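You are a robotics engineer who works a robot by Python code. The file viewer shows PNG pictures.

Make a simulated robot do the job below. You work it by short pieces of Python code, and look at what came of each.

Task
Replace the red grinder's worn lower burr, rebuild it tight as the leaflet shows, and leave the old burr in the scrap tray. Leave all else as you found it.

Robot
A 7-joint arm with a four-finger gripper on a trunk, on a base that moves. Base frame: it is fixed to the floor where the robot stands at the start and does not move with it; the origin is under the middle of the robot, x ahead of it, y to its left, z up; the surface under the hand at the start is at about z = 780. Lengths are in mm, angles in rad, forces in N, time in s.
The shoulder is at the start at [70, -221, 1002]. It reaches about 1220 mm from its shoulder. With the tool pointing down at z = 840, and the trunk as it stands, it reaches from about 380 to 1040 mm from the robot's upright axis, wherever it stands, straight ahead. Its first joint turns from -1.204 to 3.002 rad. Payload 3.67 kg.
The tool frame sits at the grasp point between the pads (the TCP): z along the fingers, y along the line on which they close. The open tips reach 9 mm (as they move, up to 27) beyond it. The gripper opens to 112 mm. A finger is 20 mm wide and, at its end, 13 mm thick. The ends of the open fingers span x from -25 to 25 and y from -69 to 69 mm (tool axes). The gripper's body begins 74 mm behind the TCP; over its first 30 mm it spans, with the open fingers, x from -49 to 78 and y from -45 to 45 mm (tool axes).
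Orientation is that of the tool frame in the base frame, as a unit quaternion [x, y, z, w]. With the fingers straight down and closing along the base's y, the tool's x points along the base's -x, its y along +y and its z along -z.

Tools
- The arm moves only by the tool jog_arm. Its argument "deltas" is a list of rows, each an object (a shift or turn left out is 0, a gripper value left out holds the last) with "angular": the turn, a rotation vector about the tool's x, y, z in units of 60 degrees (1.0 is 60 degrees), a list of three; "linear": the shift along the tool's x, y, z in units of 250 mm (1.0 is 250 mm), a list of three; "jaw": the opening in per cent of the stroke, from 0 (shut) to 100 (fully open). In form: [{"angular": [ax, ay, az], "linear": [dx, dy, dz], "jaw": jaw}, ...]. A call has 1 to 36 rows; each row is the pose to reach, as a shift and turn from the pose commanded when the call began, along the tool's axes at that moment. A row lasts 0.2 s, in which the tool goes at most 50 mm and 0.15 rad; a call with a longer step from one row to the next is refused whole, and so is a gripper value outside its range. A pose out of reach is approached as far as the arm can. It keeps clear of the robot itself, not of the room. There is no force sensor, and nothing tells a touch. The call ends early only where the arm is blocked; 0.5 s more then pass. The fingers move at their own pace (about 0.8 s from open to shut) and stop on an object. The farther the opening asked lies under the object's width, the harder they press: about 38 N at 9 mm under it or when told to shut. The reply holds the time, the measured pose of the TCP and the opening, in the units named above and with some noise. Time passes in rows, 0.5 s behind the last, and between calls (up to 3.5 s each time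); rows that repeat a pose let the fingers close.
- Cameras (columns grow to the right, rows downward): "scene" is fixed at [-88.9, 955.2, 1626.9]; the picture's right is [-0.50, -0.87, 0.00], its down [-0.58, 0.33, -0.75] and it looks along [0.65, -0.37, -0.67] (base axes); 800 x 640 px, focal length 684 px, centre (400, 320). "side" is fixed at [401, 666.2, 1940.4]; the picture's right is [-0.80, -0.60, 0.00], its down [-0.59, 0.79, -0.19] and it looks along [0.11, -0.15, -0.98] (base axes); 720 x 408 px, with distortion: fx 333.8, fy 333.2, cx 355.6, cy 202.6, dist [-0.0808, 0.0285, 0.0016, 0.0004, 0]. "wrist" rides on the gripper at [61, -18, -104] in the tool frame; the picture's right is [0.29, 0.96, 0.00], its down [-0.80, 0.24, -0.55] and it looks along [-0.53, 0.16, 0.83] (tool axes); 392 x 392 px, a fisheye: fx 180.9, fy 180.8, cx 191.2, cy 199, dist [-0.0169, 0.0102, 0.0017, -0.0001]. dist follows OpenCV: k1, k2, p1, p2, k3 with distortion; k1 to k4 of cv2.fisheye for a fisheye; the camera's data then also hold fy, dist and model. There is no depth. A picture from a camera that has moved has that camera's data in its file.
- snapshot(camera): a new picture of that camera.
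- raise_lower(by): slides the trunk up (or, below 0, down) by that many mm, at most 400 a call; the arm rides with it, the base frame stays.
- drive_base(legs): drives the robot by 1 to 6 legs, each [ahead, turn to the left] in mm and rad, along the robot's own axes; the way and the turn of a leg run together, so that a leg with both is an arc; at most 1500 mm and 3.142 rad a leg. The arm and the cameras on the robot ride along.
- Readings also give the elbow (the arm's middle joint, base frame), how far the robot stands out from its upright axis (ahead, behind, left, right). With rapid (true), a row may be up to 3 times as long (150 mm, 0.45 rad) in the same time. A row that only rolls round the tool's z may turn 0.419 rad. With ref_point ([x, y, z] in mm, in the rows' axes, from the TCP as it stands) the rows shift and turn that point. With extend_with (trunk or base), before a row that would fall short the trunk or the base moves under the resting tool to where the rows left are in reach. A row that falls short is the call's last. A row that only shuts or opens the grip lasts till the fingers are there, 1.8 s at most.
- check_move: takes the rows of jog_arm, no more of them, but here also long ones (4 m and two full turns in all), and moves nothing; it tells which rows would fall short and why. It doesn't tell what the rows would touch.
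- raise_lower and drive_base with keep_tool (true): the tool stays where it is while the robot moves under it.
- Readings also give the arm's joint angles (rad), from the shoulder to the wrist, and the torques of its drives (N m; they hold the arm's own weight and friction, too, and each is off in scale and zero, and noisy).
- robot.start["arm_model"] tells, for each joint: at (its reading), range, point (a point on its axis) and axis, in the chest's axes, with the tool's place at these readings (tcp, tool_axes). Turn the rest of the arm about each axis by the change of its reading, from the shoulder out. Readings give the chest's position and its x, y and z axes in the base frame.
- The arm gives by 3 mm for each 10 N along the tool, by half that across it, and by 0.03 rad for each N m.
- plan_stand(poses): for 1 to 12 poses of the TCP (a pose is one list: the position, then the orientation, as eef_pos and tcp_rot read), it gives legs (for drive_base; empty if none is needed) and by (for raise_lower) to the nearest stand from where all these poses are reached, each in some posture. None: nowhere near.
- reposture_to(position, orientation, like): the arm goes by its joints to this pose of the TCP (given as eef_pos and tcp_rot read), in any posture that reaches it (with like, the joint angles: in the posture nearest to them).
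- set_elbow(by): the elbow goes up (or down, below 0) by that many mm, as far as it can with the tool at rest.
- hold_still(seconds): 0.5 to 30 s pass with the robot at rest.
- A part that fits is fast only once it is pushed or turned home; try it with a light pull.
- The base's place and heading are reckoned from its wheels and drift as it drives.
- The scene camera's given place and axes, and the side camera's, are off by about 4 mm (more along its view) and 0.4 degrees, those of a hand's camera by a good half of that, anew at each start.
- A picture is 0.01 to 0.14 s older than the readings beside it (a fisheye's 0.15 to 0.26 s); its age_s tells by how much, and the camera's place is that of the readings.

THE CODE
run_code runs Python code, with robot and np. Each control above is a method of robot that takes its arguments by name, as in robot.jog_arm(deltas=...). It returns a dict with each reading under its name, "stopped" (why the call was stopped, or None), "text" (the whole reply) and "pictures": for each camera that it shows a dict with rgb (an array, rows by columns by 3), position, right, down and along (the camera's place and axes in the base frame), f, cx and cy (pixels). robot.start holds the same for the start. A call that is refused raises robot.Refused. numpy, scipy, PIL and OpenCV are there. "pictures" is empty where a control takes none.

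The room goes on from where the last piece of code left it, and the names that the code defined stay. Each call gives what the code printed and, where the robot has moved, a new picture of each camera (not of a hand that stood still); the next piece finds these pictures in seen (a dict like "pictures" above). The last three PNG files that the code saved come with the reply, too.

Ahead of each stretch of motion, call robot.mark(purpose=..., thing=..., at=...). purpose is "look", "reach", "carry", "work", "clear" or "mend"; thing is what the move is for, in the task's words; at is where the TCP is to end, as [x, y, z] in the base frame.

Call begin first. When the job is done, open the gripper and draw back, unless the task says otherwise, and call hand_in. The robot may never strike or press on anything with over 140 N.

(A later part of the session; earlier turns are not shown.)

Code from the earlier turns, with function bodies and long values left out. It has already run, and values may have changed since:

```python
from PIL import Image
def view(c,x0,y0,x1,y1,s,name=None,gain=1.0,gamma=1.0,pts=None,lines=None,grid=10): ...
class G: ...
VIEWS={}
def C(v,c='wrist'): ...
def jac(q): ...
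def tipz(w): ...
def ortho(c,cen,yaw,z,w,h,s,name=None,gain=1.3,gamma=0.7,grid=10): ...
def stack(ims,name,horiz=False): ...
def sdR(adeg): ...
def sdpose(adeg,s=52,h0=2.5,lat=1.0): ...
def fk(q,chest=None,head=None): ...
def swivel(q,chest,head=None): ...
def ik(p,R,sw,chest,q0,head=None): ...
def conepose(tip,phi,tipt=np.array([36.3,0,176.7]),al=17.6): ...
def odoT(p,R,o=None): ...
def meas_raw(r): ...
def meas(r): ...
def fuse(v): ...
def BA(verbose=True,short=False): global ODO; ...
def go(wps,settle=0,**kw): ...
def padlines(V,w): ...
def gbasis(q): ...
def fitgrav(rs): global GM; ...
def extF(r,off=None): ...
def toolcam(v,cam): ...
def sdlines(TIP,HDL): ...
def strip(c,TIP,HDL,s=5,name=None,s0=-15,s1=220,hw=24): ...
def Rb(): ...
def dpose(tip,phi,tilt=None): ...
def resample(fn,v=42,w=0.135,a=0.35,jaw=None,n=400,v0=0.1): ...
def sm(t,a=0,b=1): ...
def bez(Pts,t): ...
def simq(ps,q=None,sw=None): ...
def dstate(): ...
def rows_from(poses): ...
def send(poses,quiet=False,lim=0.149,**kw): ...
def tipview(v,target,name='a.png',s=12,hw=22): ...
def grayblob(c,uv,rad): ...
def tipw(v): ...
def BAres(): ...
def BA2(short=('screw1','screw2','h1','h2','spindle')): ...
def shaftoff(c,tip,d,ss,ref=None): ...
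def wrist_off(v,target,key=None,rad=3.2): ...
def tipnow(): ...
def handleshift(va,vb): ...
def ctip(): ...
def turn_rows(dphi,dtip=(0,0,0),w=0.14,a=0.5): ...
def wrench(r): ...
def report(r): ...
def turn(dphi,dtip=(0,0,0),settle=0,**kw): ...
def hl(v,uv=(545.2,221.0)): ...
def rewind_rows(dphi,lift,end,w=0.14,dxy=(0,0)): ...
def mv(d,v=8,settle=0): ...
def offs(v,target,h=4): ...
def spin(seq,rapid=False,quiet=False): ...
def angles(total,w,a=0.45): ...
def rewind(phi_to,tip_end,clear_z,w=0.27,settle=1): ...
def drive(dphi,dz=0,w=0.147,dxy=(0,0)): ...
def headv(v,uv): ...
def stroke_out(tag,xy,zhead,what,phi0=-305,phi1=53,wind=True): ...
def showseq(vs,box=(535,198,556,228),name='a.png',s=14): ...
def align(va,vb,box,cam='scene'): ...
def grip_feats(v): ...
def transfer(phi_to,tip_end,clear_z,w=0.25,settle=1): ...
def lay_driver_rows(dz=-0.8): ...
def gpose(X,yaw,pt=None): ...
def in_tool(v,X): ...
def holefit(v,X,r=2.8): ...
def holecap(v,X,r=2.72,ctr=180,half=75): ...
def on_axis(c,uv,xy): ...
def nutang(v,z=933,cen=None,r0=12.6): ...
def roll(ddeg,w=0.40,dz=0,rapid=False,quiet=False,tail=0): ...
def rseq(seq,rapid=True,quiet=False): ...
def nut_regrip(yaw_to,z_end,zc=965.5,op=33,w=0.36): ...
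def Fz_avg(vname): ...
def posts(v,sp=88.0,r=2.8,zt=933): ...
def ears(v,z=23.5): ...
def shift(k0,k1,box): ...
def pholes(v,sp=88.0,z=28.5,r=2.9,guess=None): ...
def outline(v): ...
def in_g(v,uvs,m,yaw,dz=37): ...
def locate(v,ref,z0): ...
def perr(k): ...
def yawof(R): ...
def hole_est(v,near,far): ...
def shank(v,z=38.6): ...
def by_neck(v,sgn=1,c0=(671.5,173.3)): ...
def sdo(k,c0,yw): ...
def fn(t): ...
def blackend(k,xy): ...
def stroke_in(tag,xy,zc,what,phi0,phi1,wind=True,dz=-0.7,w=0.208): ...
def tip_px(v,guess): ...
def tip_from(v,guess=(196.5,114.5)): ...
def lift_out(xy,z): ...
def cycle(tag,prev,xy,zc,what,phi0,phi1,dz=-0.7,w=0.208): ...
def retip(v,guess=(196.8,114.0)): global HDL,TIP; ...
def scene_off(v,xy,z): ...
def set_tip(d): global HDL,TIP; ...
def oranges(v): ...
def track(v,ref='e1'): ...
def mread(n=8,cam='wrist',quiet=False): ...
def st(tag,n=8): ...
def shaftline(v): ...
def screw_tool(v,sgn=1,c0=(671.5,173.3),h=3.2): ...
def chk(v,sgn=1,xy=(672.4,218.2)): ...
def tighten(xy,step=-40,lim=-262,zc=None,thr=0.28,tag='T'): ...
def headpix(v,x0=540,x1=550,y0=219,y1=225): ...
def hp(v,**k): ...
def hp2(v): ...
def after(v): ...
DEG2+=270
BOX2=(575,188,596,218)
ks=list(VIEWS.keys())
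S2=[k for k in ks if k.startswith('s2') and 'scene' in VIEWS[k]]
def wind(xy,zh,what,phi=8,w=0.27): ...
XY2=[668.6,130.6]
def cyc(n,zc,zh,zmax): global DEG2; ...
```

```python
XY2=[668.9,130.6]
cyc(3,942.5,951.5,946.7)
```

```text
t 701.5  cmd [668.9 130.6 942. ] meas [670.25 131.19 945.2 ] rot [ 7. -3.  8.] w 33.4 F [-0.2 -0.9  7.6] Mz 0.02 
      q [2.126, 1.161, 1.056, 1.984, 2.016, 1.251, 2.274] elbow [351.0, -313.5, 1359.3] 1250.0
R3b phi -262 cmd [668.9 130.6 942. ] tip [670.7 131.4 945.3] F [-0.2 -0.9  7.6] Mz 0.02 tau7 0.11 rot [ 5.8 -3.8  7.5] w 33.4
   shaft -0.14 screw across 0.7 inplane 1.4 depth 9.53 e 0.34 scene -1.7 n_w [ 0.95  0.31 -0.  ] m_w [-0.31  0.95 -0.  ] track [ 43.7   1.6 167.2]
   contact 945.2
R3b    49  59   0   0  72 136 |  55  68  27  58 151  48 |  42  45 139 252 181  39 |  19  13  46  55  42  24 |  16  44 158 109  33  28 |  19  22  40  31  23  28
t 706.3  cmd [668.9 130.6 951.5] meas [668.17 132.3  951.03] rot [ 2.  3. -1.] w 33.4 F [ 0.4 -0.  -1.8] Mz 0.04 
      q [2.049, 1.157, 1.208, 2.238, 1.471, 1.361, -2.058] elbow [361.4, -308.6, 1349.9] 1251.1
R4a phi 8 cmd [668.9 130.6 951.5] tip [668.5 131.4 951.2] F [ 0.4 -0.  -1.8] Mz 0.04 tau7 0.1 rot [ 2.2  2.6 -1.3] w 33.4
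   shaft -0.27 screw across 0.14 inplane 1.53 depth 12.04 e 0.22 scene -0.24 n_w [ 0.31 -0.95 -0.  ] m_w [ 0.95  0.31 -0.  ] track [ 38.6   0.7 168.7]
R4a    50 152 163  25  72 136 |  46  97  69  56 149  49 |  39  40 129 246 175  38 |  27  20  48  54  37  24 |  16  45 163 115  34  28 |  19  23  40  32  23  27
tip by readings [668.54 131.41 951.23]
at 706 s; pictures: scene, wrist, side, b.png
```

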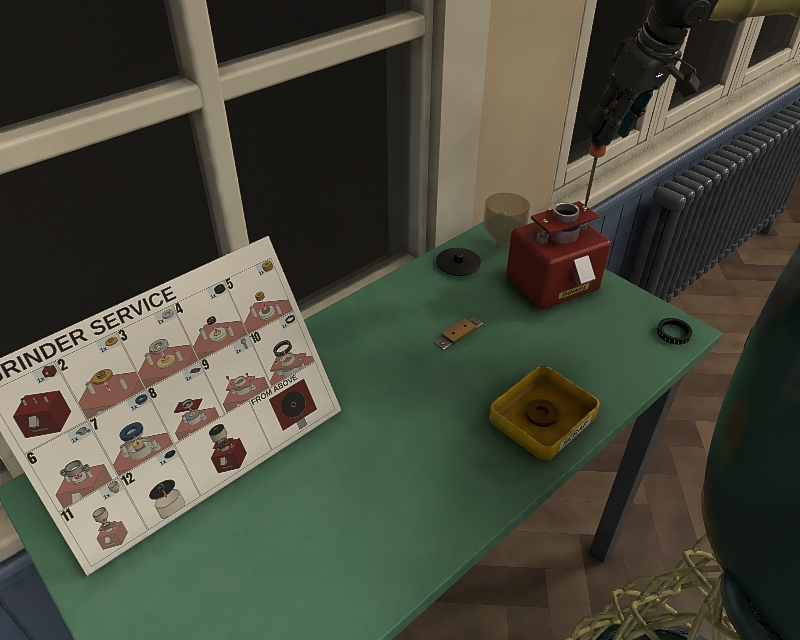

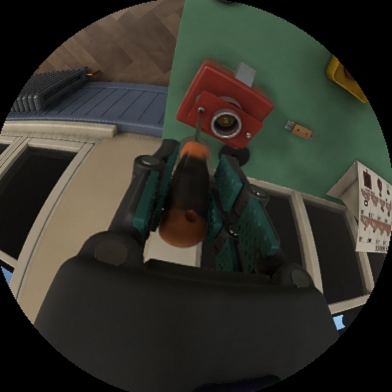

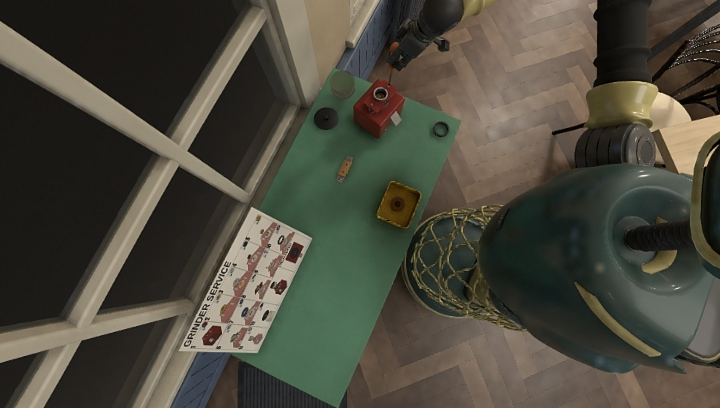

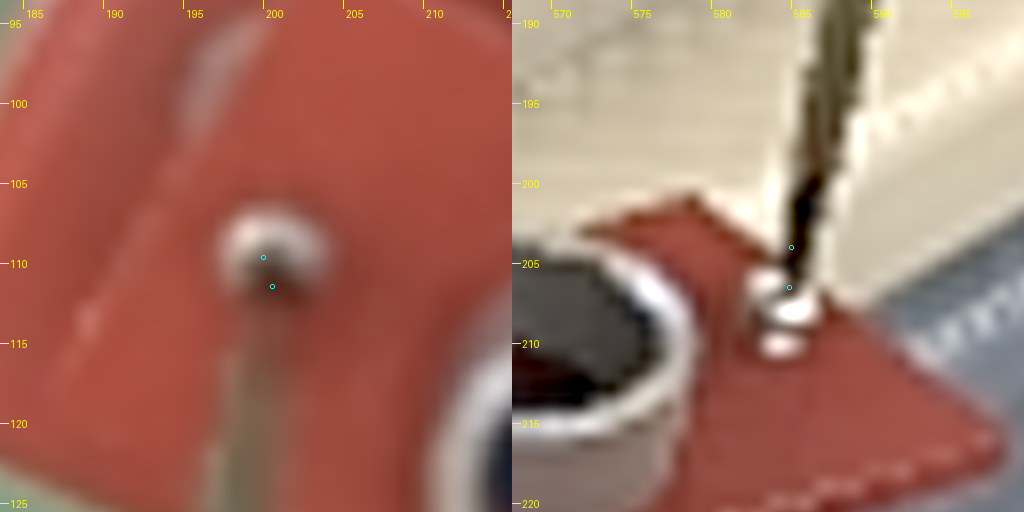

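```python
XY2=[669.5,130.8]
cyc(4,942.0,951,946.2)
```

```text
t 713.0  cmd [669.5 130.8 941.5] meas [672.55 130.78 946.48] rot [11. -5. -1.] w 32.9 F [-0.1 -0.2  8. ] Mz -0.08 
      q [2.171, 1.15, 0.991, 1.983, 2.035, 1.223, 2.26] elbow [351.1, -311.9, 1371.9] 1252.1
R4b phi -262 cmd [669.5 130.8 941.5] tip [671.5 131.4 946.4] F [-0.1 -0.2  8. ] Mz -0.08 tau7 0.0 rot [10.6 -4.4  2.1] w 32.9
   shaft -0.44 screw across -1.33 inplane 0.75 depth 6.41 e 0.38 scene -1.55 n_w [ 0.95  0.31 -0.  ] m_w [-0.31  0.95 -0.  ] track [ 43.6   2.8 167.3]
   contact 944.8
R4b    56  37   0   0  78 140 |  96  25  24  52  85  41 |  40  66 163 255 217  49 |   8  17  59  55  53  24 |  27  41 163  34  29  28 |  27  22  38  27  26  28
t 717.9  cmd [669.5 130.8 951. ] meas [669.27 129.65 951.08] rot [ 7.  2. -5.] w 32.9 F [ 0.8 -0.1 -3.1] Mz 0.17 
      q [2.033, 1.164, 1.225, 2.238, 1.466, 1.361, -2.059] elbow [361.3, -309.3, 1346.2] 1253.1
R5a phi 8 cmd [669.5 130.8 951. ] tip [668.7 129.5 950.9] F [ 0.8 -0.1 -3.1] Mz 0.17 tau7 0.26 rot [ 6.3  2.4 -3.7] w 32.9
   shaft -0.85 screw across 1.23 inplane 0.47 depth 11.34 e 0.3 scene -0.17 n_w [ 0.31 -0.95 -0.  ] m_w [ 0.95  0.31 -0.  ] track [ 38.7   0.6 168.6]
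R5a    53  44  96  11  74 144 |  89  34  78  51  79  41 |  37  57 145 251 216  47 |   6  15  55  54  53  25 |  29  39 155  33  29  28 |  28  22  37  29  27  27
tip by readings [668.72 129.46 950.9 ]
at 718 s; pictures: scene, wrist, side, b.png
```

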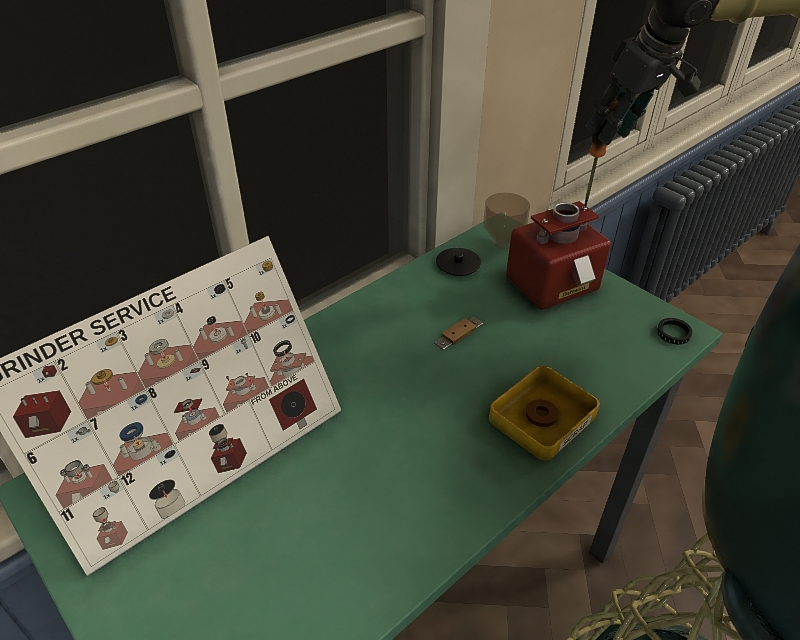

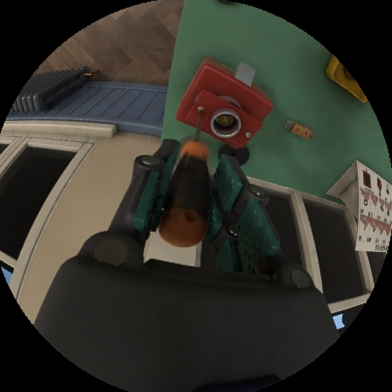

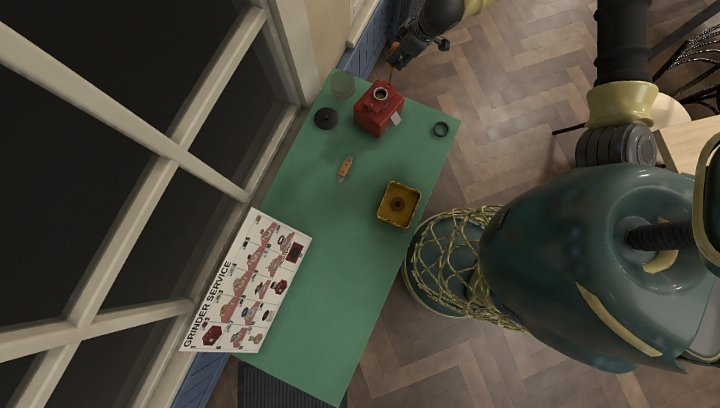

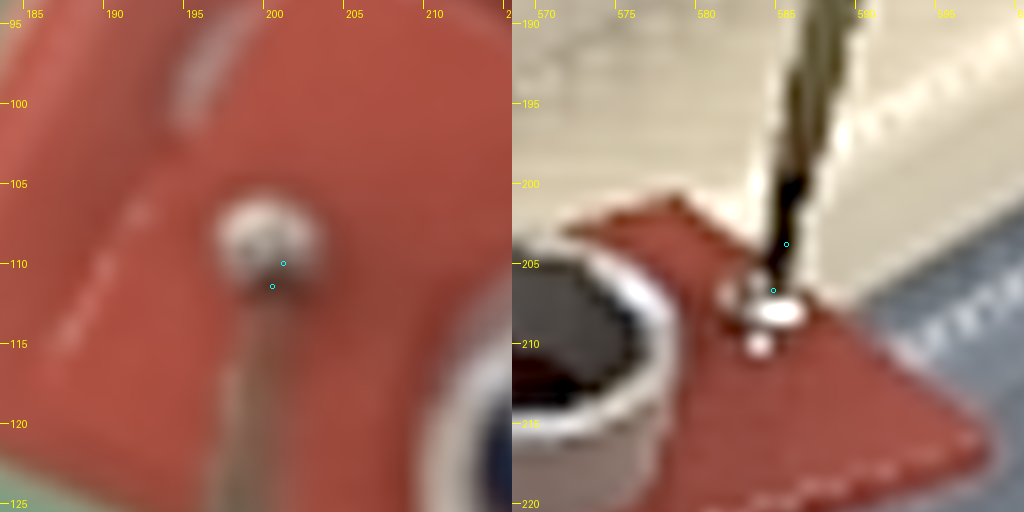

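```python
set_tip([0,0.7,0]); XY2=[669.4,130.8]
cyc(5,941.5,950.5,945.7)
```

```text
TIP [ 38.98   2.48 168.13]
t 724.6  cmd [669.4 130.8 941. ] meas [669.14 131.79 945.83] rot [2. 2. 5.] w 32.9 F [-0.5 -1.   9.2] Mz 0.06 
      q [2.149, 1.148, 1.023, 1.977, 2.03, 1.243, 2.267] elbow [355.4, -311.3, 1367.9] 1250.5
R5b phi -262 cmd [669.4 130.8 941. ] tip [669.6 132.1 945.1] F [-0.5 -1.   9.2] Mz 0.06 tau7 0.14 rot [2.8 2.2 4.8] w 32.9
   shaft -0.14 screw across -1.03 inplane 0.18 depth 5.55 e 0.39 scene -1.98 n_w [ 0.95  0.31 -0.  ] m_w [-0.31  0.95  0.  ] track [ 43.4   3.  167.3]
   contact 944.7
R5b    36  31   0   0  78 142 |  48  12  13  33  53  40 |  39  66 123 194 220  50 |  17  27  81 116  63  23 |  28  19  30  30  35  27 |  28  30  28  28  26  28
t 729.4  cmd [669.4 130.8 950.5] meas [670.21 132.2  950.47] rot [2. 1. 1.] w 32.9 F [ 0.8  0.3 -2.3] Mz 0.08 
      q [2.018, 1.162, 1.246, 2.238, 1.466, 1.375, -2.063] elbow [365.5, -313.2, 1340.2] 1250.4
R6a phi 8 cmd [669.4 130.8 950.5] tip [669.5 131.8 950.3] F [ 0.8  0.3 -2.3] Mz 0.08 tau7 0.16 rot [1.7 2.3 0.5] w 32.9
   shaft -0.14 screw across 0.93 inplane 0.59 depth 12.24 e 0.28 scene -0.37 n_w [ 0.31 -0.95 -0.  ] m_w [0.95 0.31 0.  ] track [ 39.1   0.6 168.5]
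R6a    31  38  99  11  69 143 |  52  36 102  41  54  41 |  37  57 113 190 218  49 |  18  25  77 115  62  23 |  27  17  30  31  35  28 |  29  34  30  31  26  29
tip by readings [669.52 131.77 950.27]
at 729 s; pictures: scene, wrist, side, b.png
```

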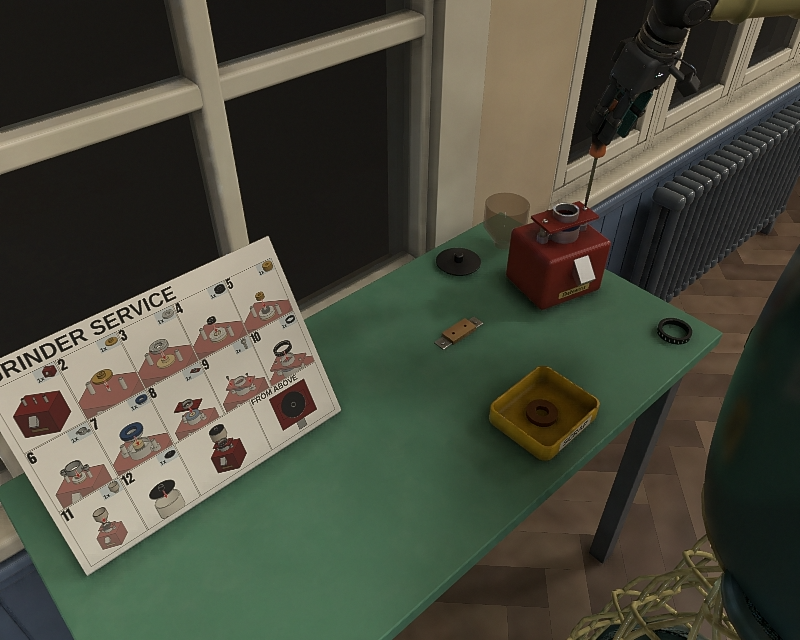

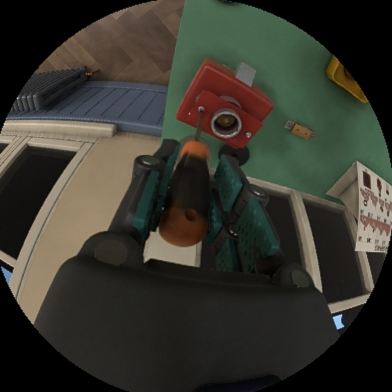

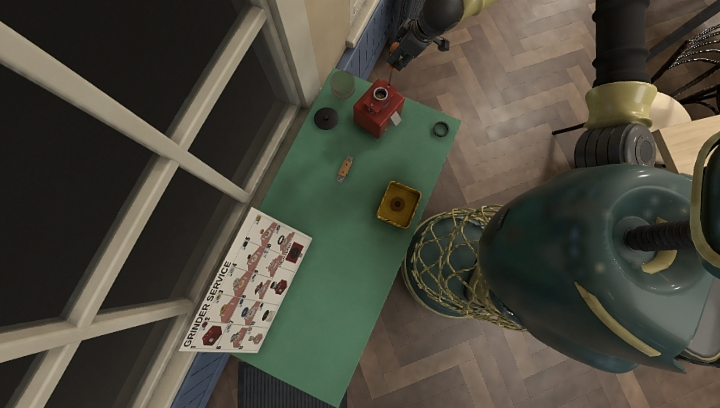

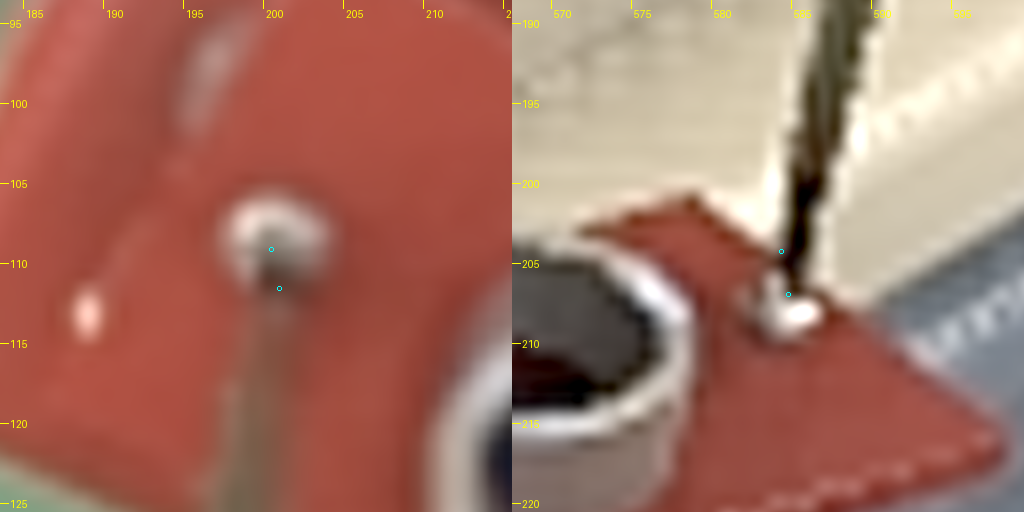

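```python
XY2=[669.6,130.8]
cyc(6,941.0,950,945.2)
hp2('s2c'); hp2('s2a')
```

```text
t 736.0  cmd [669.6 130.8 940.5] meas [670.48 131.24 945.24] rot [ 8.  1. -3.] w 32.9 F [ 0.6 -0.6  9.5] Mz -0.01 
      q [2.138, 1.154, 1.037, 1.981, 2.023, 1.244, 2.276] elbow [357.6, -311.5, 1359.4] 1250.5
R6b phi -262 cmd [669.6 130.8 940.5] tip [669.6 131.6 945.3] F [ 0.6 -0.6  9.5] Mz -0.01 tau7 0.08 rot [ 7.3  0.4 -2. ] w 32.9
   shaft -0.0 screw across -0.83 inplane 0.17 depth 5.42 e 0.39 scene -1.47 n_w [ 0.95  0.31 -0.  ] m_w [-0.31  0.95  0.  ] track [ 43.    2.9 167.5]
   contact 944.3
R6b    29  48   0   0  68 137 |  59 108  11  21  98  38 |  41  63  34 129 244  51 |  18  32 104 164 109  27 |  26  15  29  45  41  25 |  29  31  32  28  26  27
t 740.6  cmd [669.6 130.8 950. ] meas [669.55 131.31 950.69] rot [ 4. -5.  1.] w 32.9 F [-0.1  0.3 -2. ] Mz -0.02 
      q [2.068, 1.159, 1.187, 2.241, 1.468, 1.349, -2.059] elbow [359.7, -310.2, 1352.8] 1250.7
R7a phi 8 cmd [669.6 130.8 950. ] tip [669.6 130.9 950.4] F [-0.1  0.3 -2. ] Mz -0.02 tau7 0.04 rot [ 3.1 -4.4  0.7] w 32.9
   shaft -0.83 screw across 0.37 inplane -0.54 depth 10.35 e 0.21 scene -0.7 n_w [ 0.31 -0.95 -0.  ] m_w [0.95 0.31 0.  ] track [ 39.3   0.9 168.5]
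R7a    27  46  24   7  73 140 |  58 167 154  61  92  41 |  38 119  58 118 240  50 |  14  37 114 158 111  27 |  27  15  34  45  51  26 |  29  29  31  30  25  30
tip by readings [669.55 130.86 950.42]
s2c    28  65 126  51 130 130 |  68 254  58  36  71  77 |  21  71  89 127 225  50 |   7  39 116 150  85  23 |  32  24  40  48  56  27 |  31  31  32  29  28  27
s2a    30  33  42  65 133 137 |  74 126 157  51  48 109 |  84  74  66  56 146  37 |  40  60 162 209 150  33 |  20  21  40  48  47  26 |  31  34  33  31  29  27
at 741 s; pictures: scene, wrist, side, b.png
```

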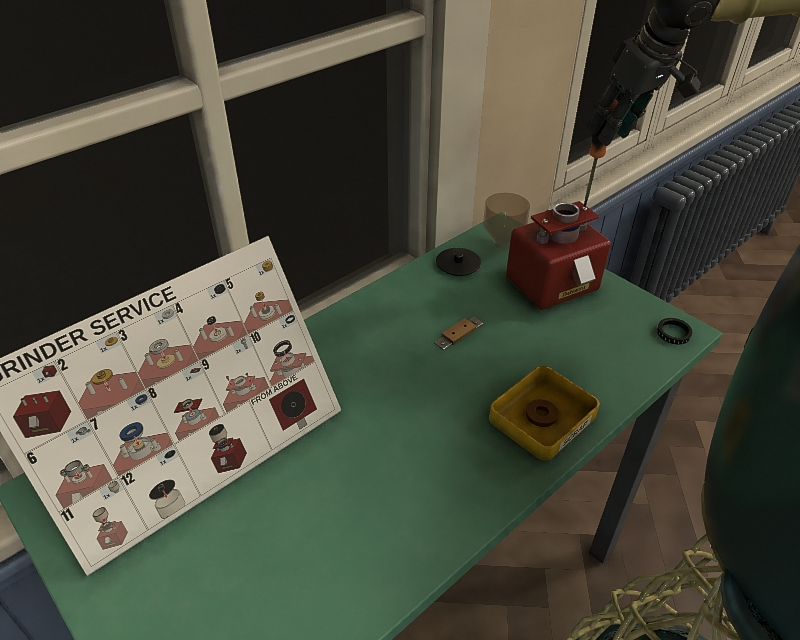

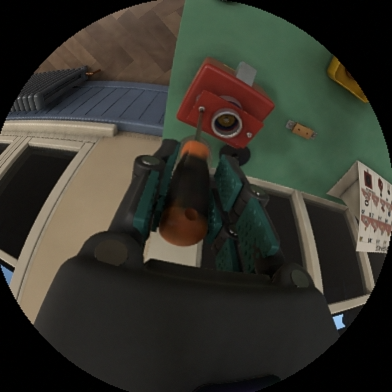

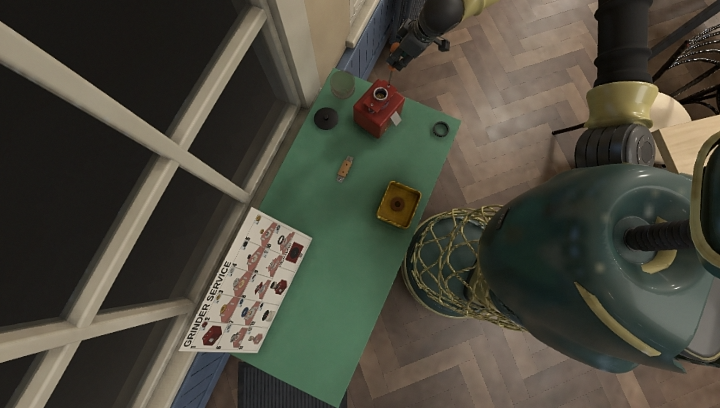

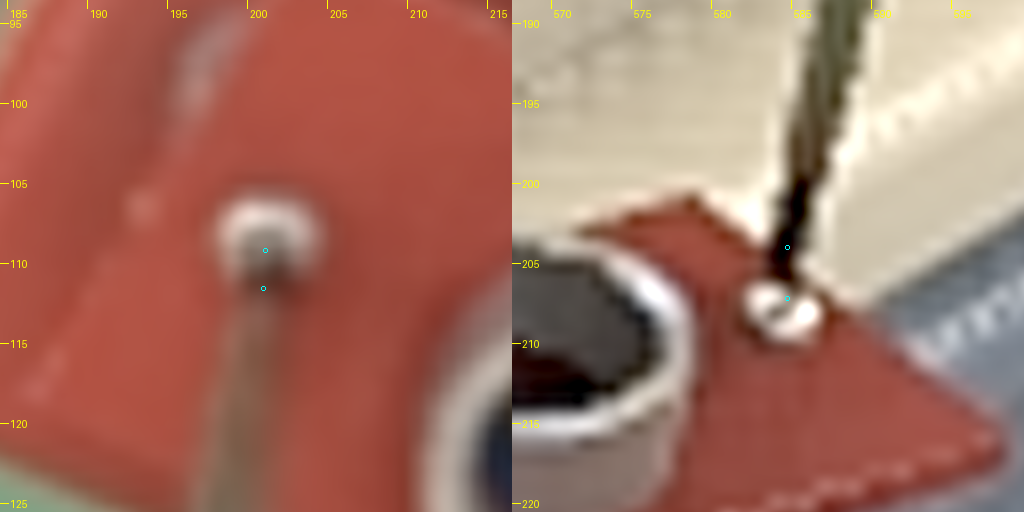

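```python
set_tip([0,0.5,0]); XY2=[669.4,131.1]
r=stroke_in('R7b',XY2,940.3,'right cross screw',8,-232,wind=False,dz=-1.5,w=0.18); DEG2+=240
after('R7b')
r=drive(-30,-1.0); DEG2+=30
after('R7c')
hp2('s2b'); hp2('s2a')
```

```text
TIP [ 38.98   2.98 168.12]
t 746.6  cmd [669.4 131.1 938.8] meas [670.38 132.05 944.42] rot [ 5. -3.  1.] w 32.9 F [-0.3 -0.8  9.7] Mz 0.16 
      q [2.114, 1.063, 1.031, 1.876, 2.133, 1.374, 1.721] elbow [390.3, -281.4, 1377.1] 1248.7
R7b phi -232 cmd [669.4 131.1 938.8] tip [669.8 131.8 945.1] F [-0.3 -0.8  9.7] Mz 0.16 tau7 0.19 rot [ 4.3 -2.4  1.4] w 32.9
   shaft -0.0 screw across -0.35 inplane -0.57 depth 3.45 e 0.15 scene -2.27 n_w [ 0.67  0.74 -0.01] m_w [-0.74  0.67  0.  ] track [ 40.8  -1.7 168. ]
   contact 942.7
R7b    41   8   7   0  57 143 |  82   7   0   0  50  64 |  76  37  28  53 158  38 |  43  68 151 215 153  38 |  23  21  35  43  42  26 |  34  30  30  30  29  28
t 748.1  cmd [669.4 131.1 937.8] meas [670.48 130.14 943.87] rot [ 6. -7.  5.] w 32.9 F [-0.4 -1.4 11.9] Mz 0.08 
      q [2.162, 1.147, 0.997, 1.984, 2.025, 1.222, 2.265] elbow [354.0, -310.2, 1372.6] 1253.6
R7c phi -262 cmd [669.4 131.1 937.8] tip [670.4 131.5 943.9] F [-0.4 -1.4 11.9] Mz 0.08 tau7 0.13 rot [ 4.6 -6.2  4.5] w 32.9
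   shaft -0.13 screw across -0.85 inplane -0.22 depth 4.24 e 0.35 scene -1.72 n_w [ 0.95  0.3  -0.01] m_w [-0.3   0.95  0.  ] track [ 42.8   2.3 167.5]
   contact 942.4
R7c    33  38   0   8  93 136 |  61  37   0   0  51  59 |  77  36  22  45 142  34 |  39  61 140 198 135  34 |  25  19  32  39  34  27 |  34  29  31  29  29  28
s2b    38   7   0  12  58 145 |  87  10   0   0  42 111 |  94  50  23  51 139  35 |  44  61 144 188 133  32 |  20  20  35  44  41  25 |  29  31  30  28  28  26
s2a    30  33  42  65 133 137 |  74 126 157  51  48 109 |  84  74  66  56 146  37 |  40  60 162 209 150  33 |  20  21  40  48  47  26 |  31  34  33  31  29  27
at 748 s; pictures: scene, wrist, side
```

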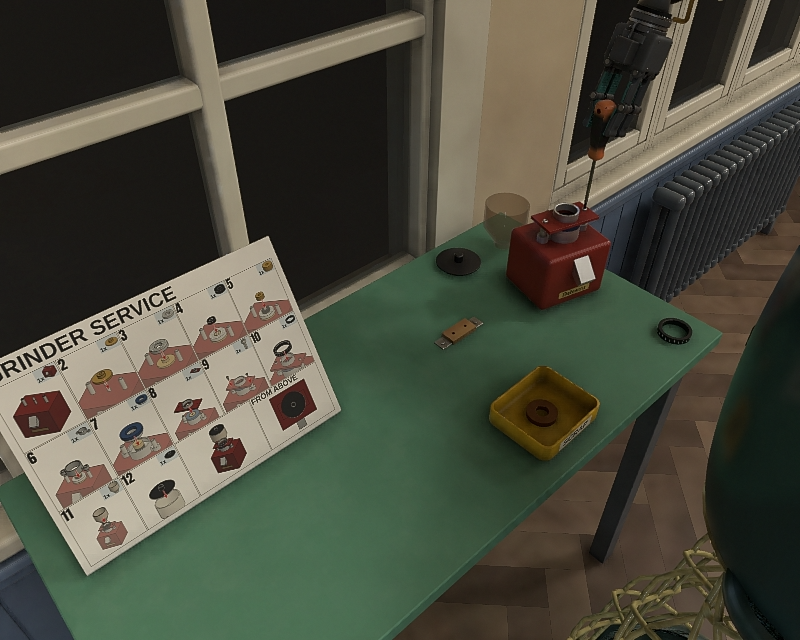

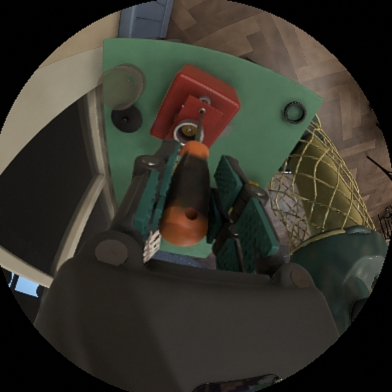

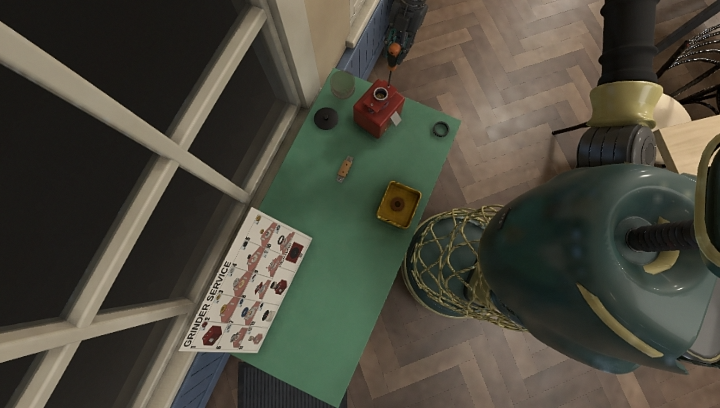

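```python
XYf=[669.5,131.1]
wind(XYf,948.5,'right cross screw',phi=-82)
chk('R8a',-1,(668.6,130.2)); hp2('R8a'); hp2('s2a')
tipview('R8a',np.array([668.6,130.2,943]),'b.png',s=16,hw=16)
```

```text
t 751.7  cmd [669.5 131.1 948.5] meas [670.69 131.07 948.18] rot [ 7. -2. -2.] w 32.9 F [-0.  -0.4 -2. ] Mz 0.1 
      q [2.018, 0.883, 1.183, 2.035, 1.656, 1.712, -0.489] elbow [458.8, -216.4, 1394.8] 1253.2
R8a phi -82 cmd [669.5 131.1 948.5] tip [669.9 130.8 949. ] F [-0.  -0.4 -2. ] Mz 0.1 tau7 0.17 rot [ 5.8 -1.4 -1.7] w 32.9
   shaft -0.27 screw across 1.3 inplane 1.42 depth 6.75 e 0.11 scene -3.39 n_w [-0.95 -0.3  -0.01] m_w [ 0.3  -0.95  0.  ] track [ 40.2   4.1 168.3]
R8a    36   0  19  39  92 145 |  29  25 135  55  40  65 |  59  91  72  42 128  30 |  35  59 128 184 131  35 |  29  19  28  39  39  29 |  34  31  31  30  28  30
s2a    30  33  42  65 133 137 |  74 126 157  51  48 109 |  84  74  66  56 146  37 |  40  60 162 209 150  33 |  20  21  40  48  47  26 |  31  34  33  31  29  27
tip by readings [669.93 130.78 948.97]
at 752 s; pictures: scene, wrist, side, b.png
```

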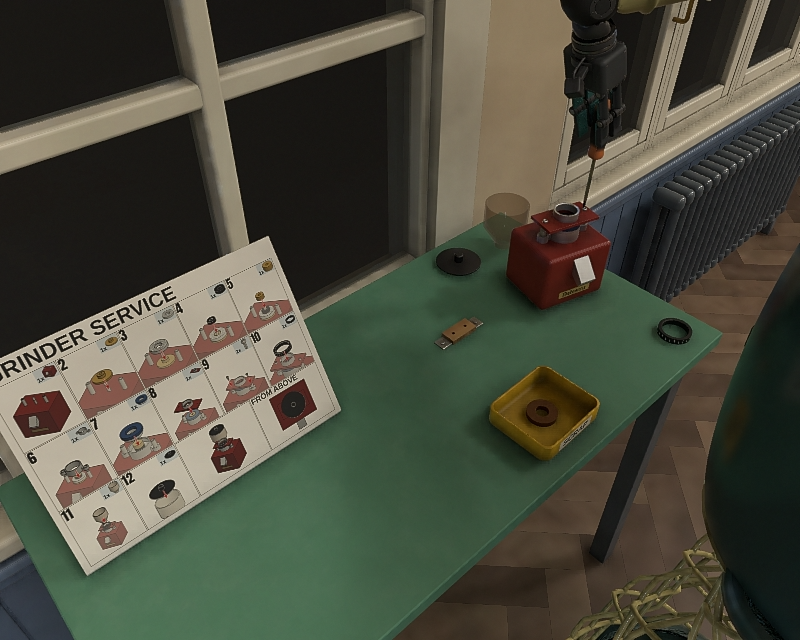

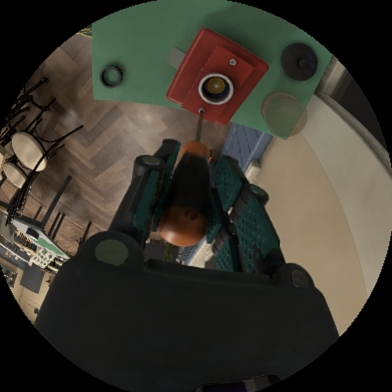

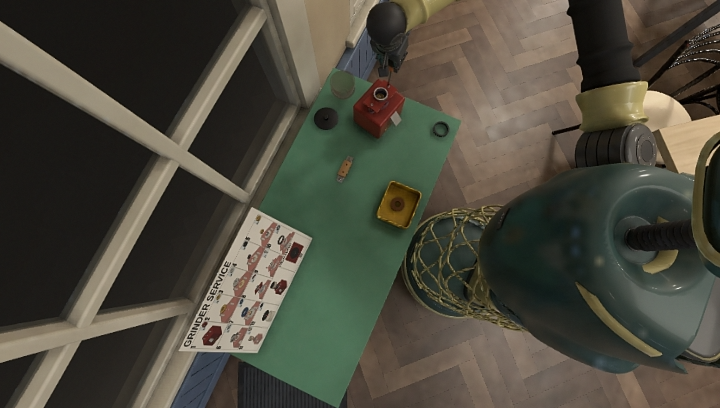

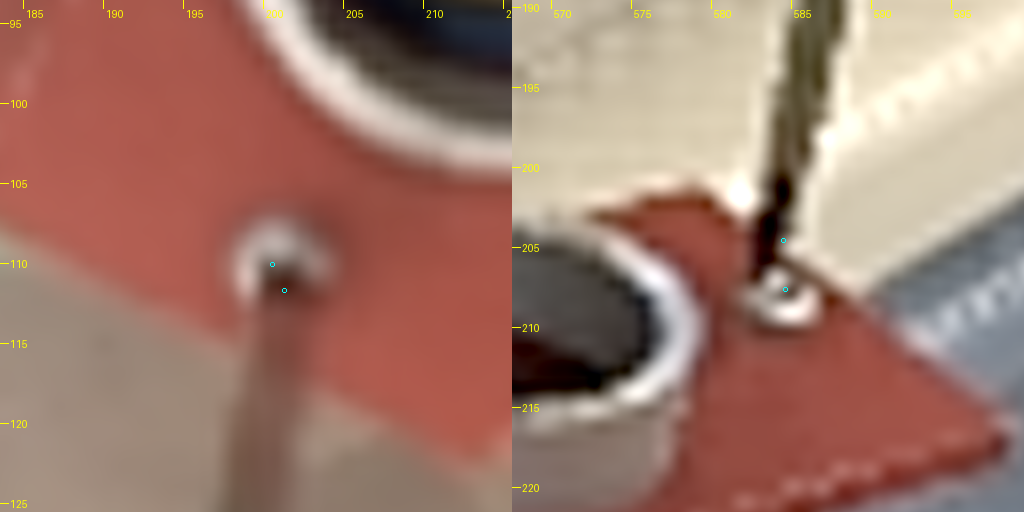

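```python
XYg=np.array([669.3,128.9])
robot.mark(purpose='work',thing='last firm twist on the right cross screw',at=dpose([*XYg,934],-182)[0].tolist())
t=ctip(); d=np.r_[XYg-t[:2],0]; A=angles(np.radians(-100),0.147)
seq=[(0,d*0.9+[0,0,-0.5]),(0,d+[0,0,-3]),(0,d+[0,0,-7]),(0,d+[0,0,-9.5])]
for th in A:
    f=th/A[-1]; seq.append((th,d+np.array([0,1.6,0])*f+[0,0,-9.5-5.5*sm(f,0.05,0.5)]))
r=spin(seq,rapid=False)
after('R8b'); hp2('R7c'); hp2('s2b')
tipview('R8b',np.array([668.6,130.2,943]),'b.png',s=16,hw=16)
```

```text
t 755.7  cmd [669.3 130.5 933.5] meas [670.27 131.12 944.42] rot [ 3.  7. 22.] w 31.8 F [ 0.4 -0.6 22.9] Mz 0.64 
      q [2.009, 0.92, 1.119, 1.78, 2.089, 1.627, 0.925] elbow [448.2, -231.0, 1383.5] 1253.3
R8b phi -182 cmd [669.3 130.5 933.5] tip [670.  131.5 944.4] F [ 0.4 -0.6 22.9] Mz 0.64 tau7 0.65 rot [ 3.8  7.2 21.4] w 31.8
   shaft -0.24 screw across -1.13 inplane 0.93 depth 2.28 e 0.09 scene -2.93 n_w [-0.13  0.99 -0.01] m_w [-0.99 -0.13  0.  ] track [ 37.7   2.4 169. ]
   contact 941.7
R8b    34  40   0  11 104 143 |  51  25   0  20  49  63 |  62  29  19  52 151  33 |  34  58 141 228 154  35 |  21  15  32  46  42  25 |  31  28  32  28  29  30
R7c    33  38   0   8  93 136 |  61  37   0   0  51  59 |  77  36  22  45 142  34 |  39  61 140 198 135  34 |  25  19  32  39  34  27 |  34  29  31  29  29  28
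s2b    38   7   0  12  58 145 |  87  10   0   0  42 111 |  94  50  23  51 139  35 |  44  61 144 188 133  32 |  20  20  35  44  41  25 |  29  31  30  28  28  26
tip by readings [670.   131.5  944.43]
at 756 s; pictures: scene, wrist, side, b.png
```

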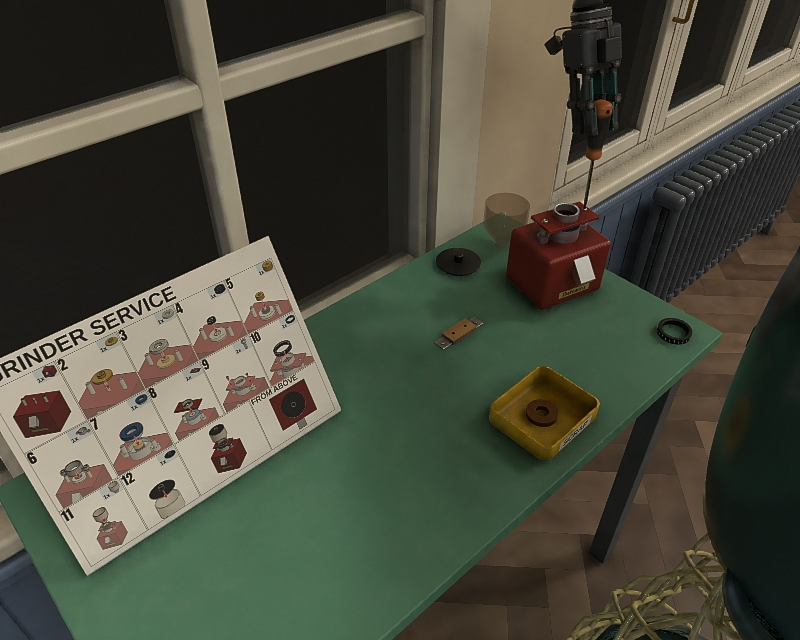

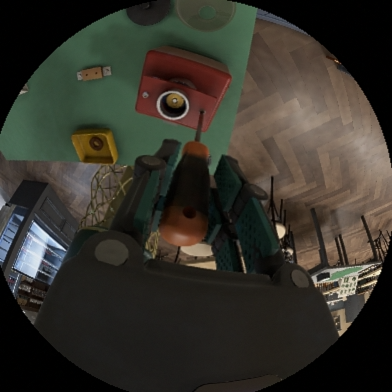

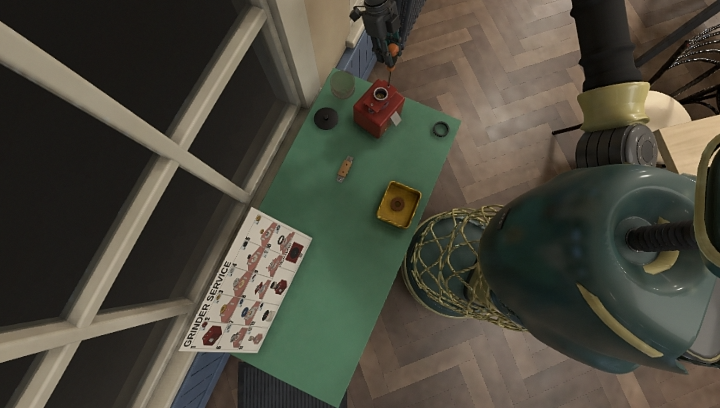

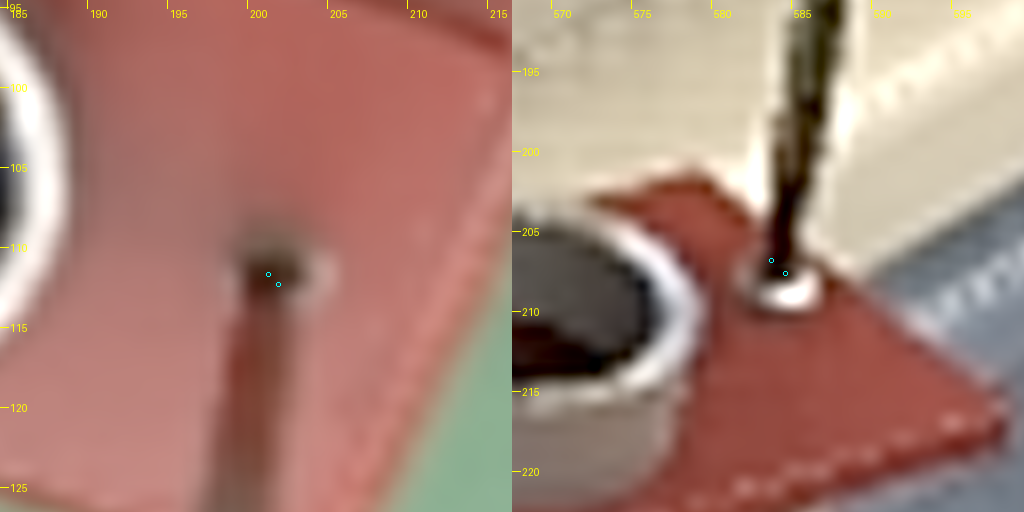

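```python
XY1=[672.9,217.4]
robot.mark(purpose='carry',thing='screwdriver to the left cross screw, to make sure it is tight',at=dpose([*XY1,949],-20)[0].tolist())
t0=ctip(); a0=np.radians(1.2); A=a0+np.array(angles(np.radians(-20-G.phi)-a0,0.2)); N=len(A); e=np.array([*XY1,949])-t0
seq=[(a0,[0,0,7]),(a0,[0,0,17])]
for i,th in enumerate(A):
    t=(i+1)/N; f=sm(t,0.08,0.85); z=950.5+(967-950.5)*sm(t,-0.1,0.22)+(949-967)*sm(t,0.74,1.04)
    seq.append((th,[e[0]*f,e[1]*f,z-t0[2]]))
seq+=[(A[-1],e)]*2
r=spin(seq,rapid=True)
chk('L10a'); hp('L10a'); hp('s1a')
tipview('L10a',np.array([672.4,218.2,943]),'b.png',s=16,hw=16)
print(scene_off('L8c',np.array([672.4,218.2]),947.5)[0],scene_off('L9b',np.array([672.4,218.2]),944)[0])
showseq(['L8c','L9a','L9b','L10a'])
```

```text
t 760.0  cmd [672.9 217.4 949. ] meas [672.12 217.09 949.97] rot [ 4.  0. -3.] w 31.8 F [ 0.4  0.3 -1.9] Mz 0.0 
      q [2.03, 0.876, 1.213, 2.18, 1.482, 1.475, -1.375] elbow [455.4, -210.1, 1397.3] 1249.8
L10a phi -20 cmd [672.9 217.4 949. ] tip [672.4 216.6 949.9] F [ 0.4  0.3 -1.9] Mz 0.0 tau7 0.06 rot [ 2.8  0.2 -2.9] w 31.8
   shaft -0.37 screw across 0.66 inplane 0.03 depth 7.86 e 0.13 scene -0.51 n_w [-0.18 -0.98 -0.01] m_w [ 0.98 -0.18  0.  ] track [ 39.    0.  168.6]
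L10a   30  36  61  98  55  44  82  21 |  33  91  43  91 171 196 123  27 |  28  55  18  38  65  47  38  18 |  31  31  28  21  29  28  25  23
s1a    31  35  79 121  94 124  93  23 |  32  72  43  92 171 195 127  27 |  28  29  19  38  58  45  37  18 |  32  33  28  32  29  31  25  23
tip by readings [672.38 216.61 949.89]
0.5481697812204498 -1.1171913004025884
at 760 s; pictures: scene, wrist, side, b.png, a.png
```

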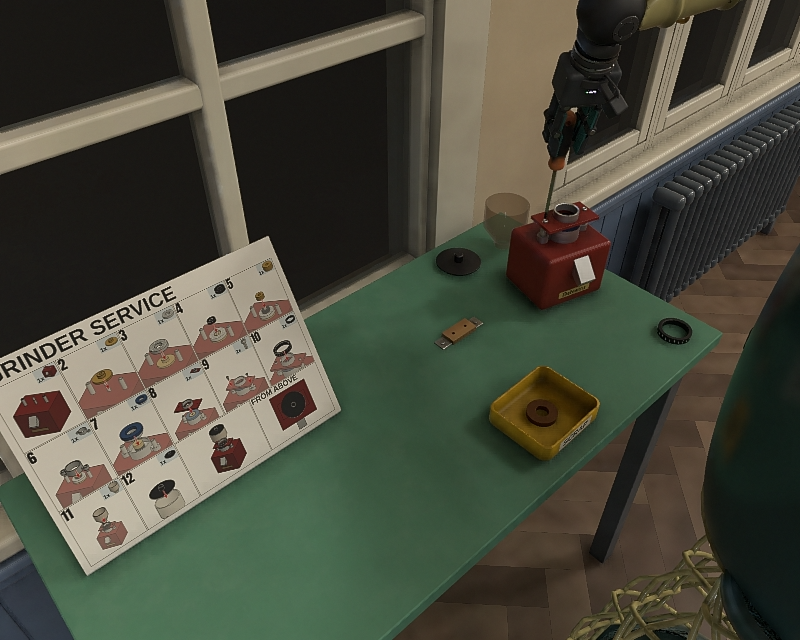

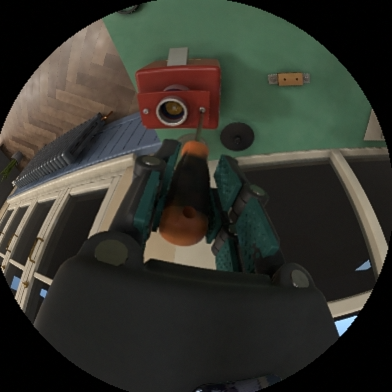

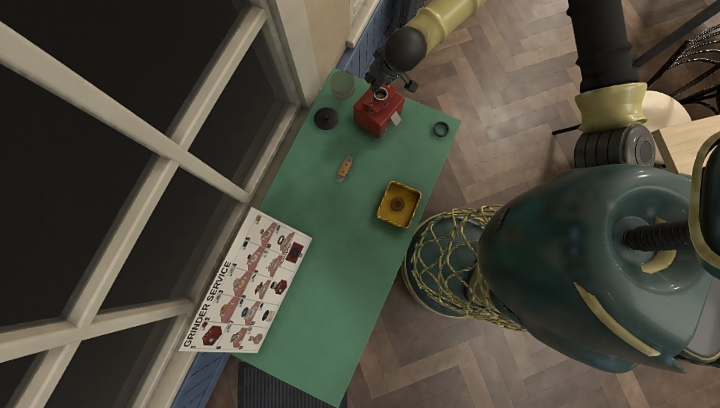

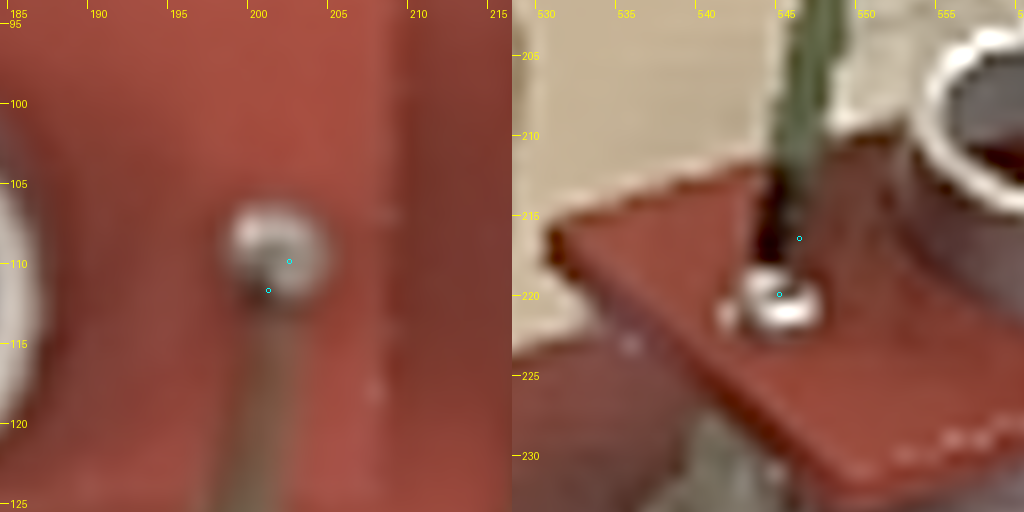

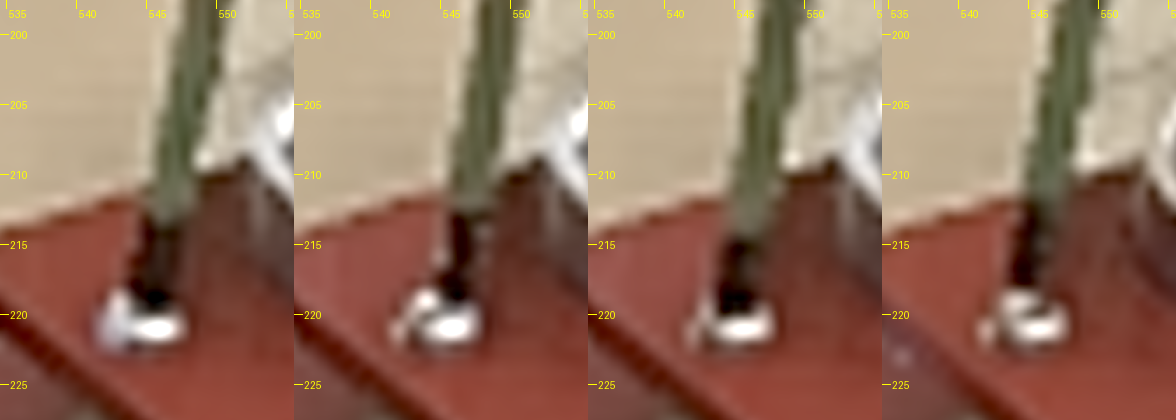

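```python
vs=['L9b','R1a','R7c','R8a','R8b','L10a']
ims=[view(C(v,'scene'),525,195,605,250,8,None,1.4,0.7,grid=10) for v in vs]
W_,H_=ims[0].size; im=Image.new('RGB',(W_*3,H_*2))
for i,a in enumerate(ims): im.paste(a,((i%3)*W_,(i//3)*H_))
im.save('a.png')
ims=[view(C(v,'wrist'),130,50,230,140,8,None,1.4,0.7,grid=10) for v in ['L9b','L10a']]
stack(ims,'b.png',True)
```

```text
at 760 s; pictures: a.png, b.png
```

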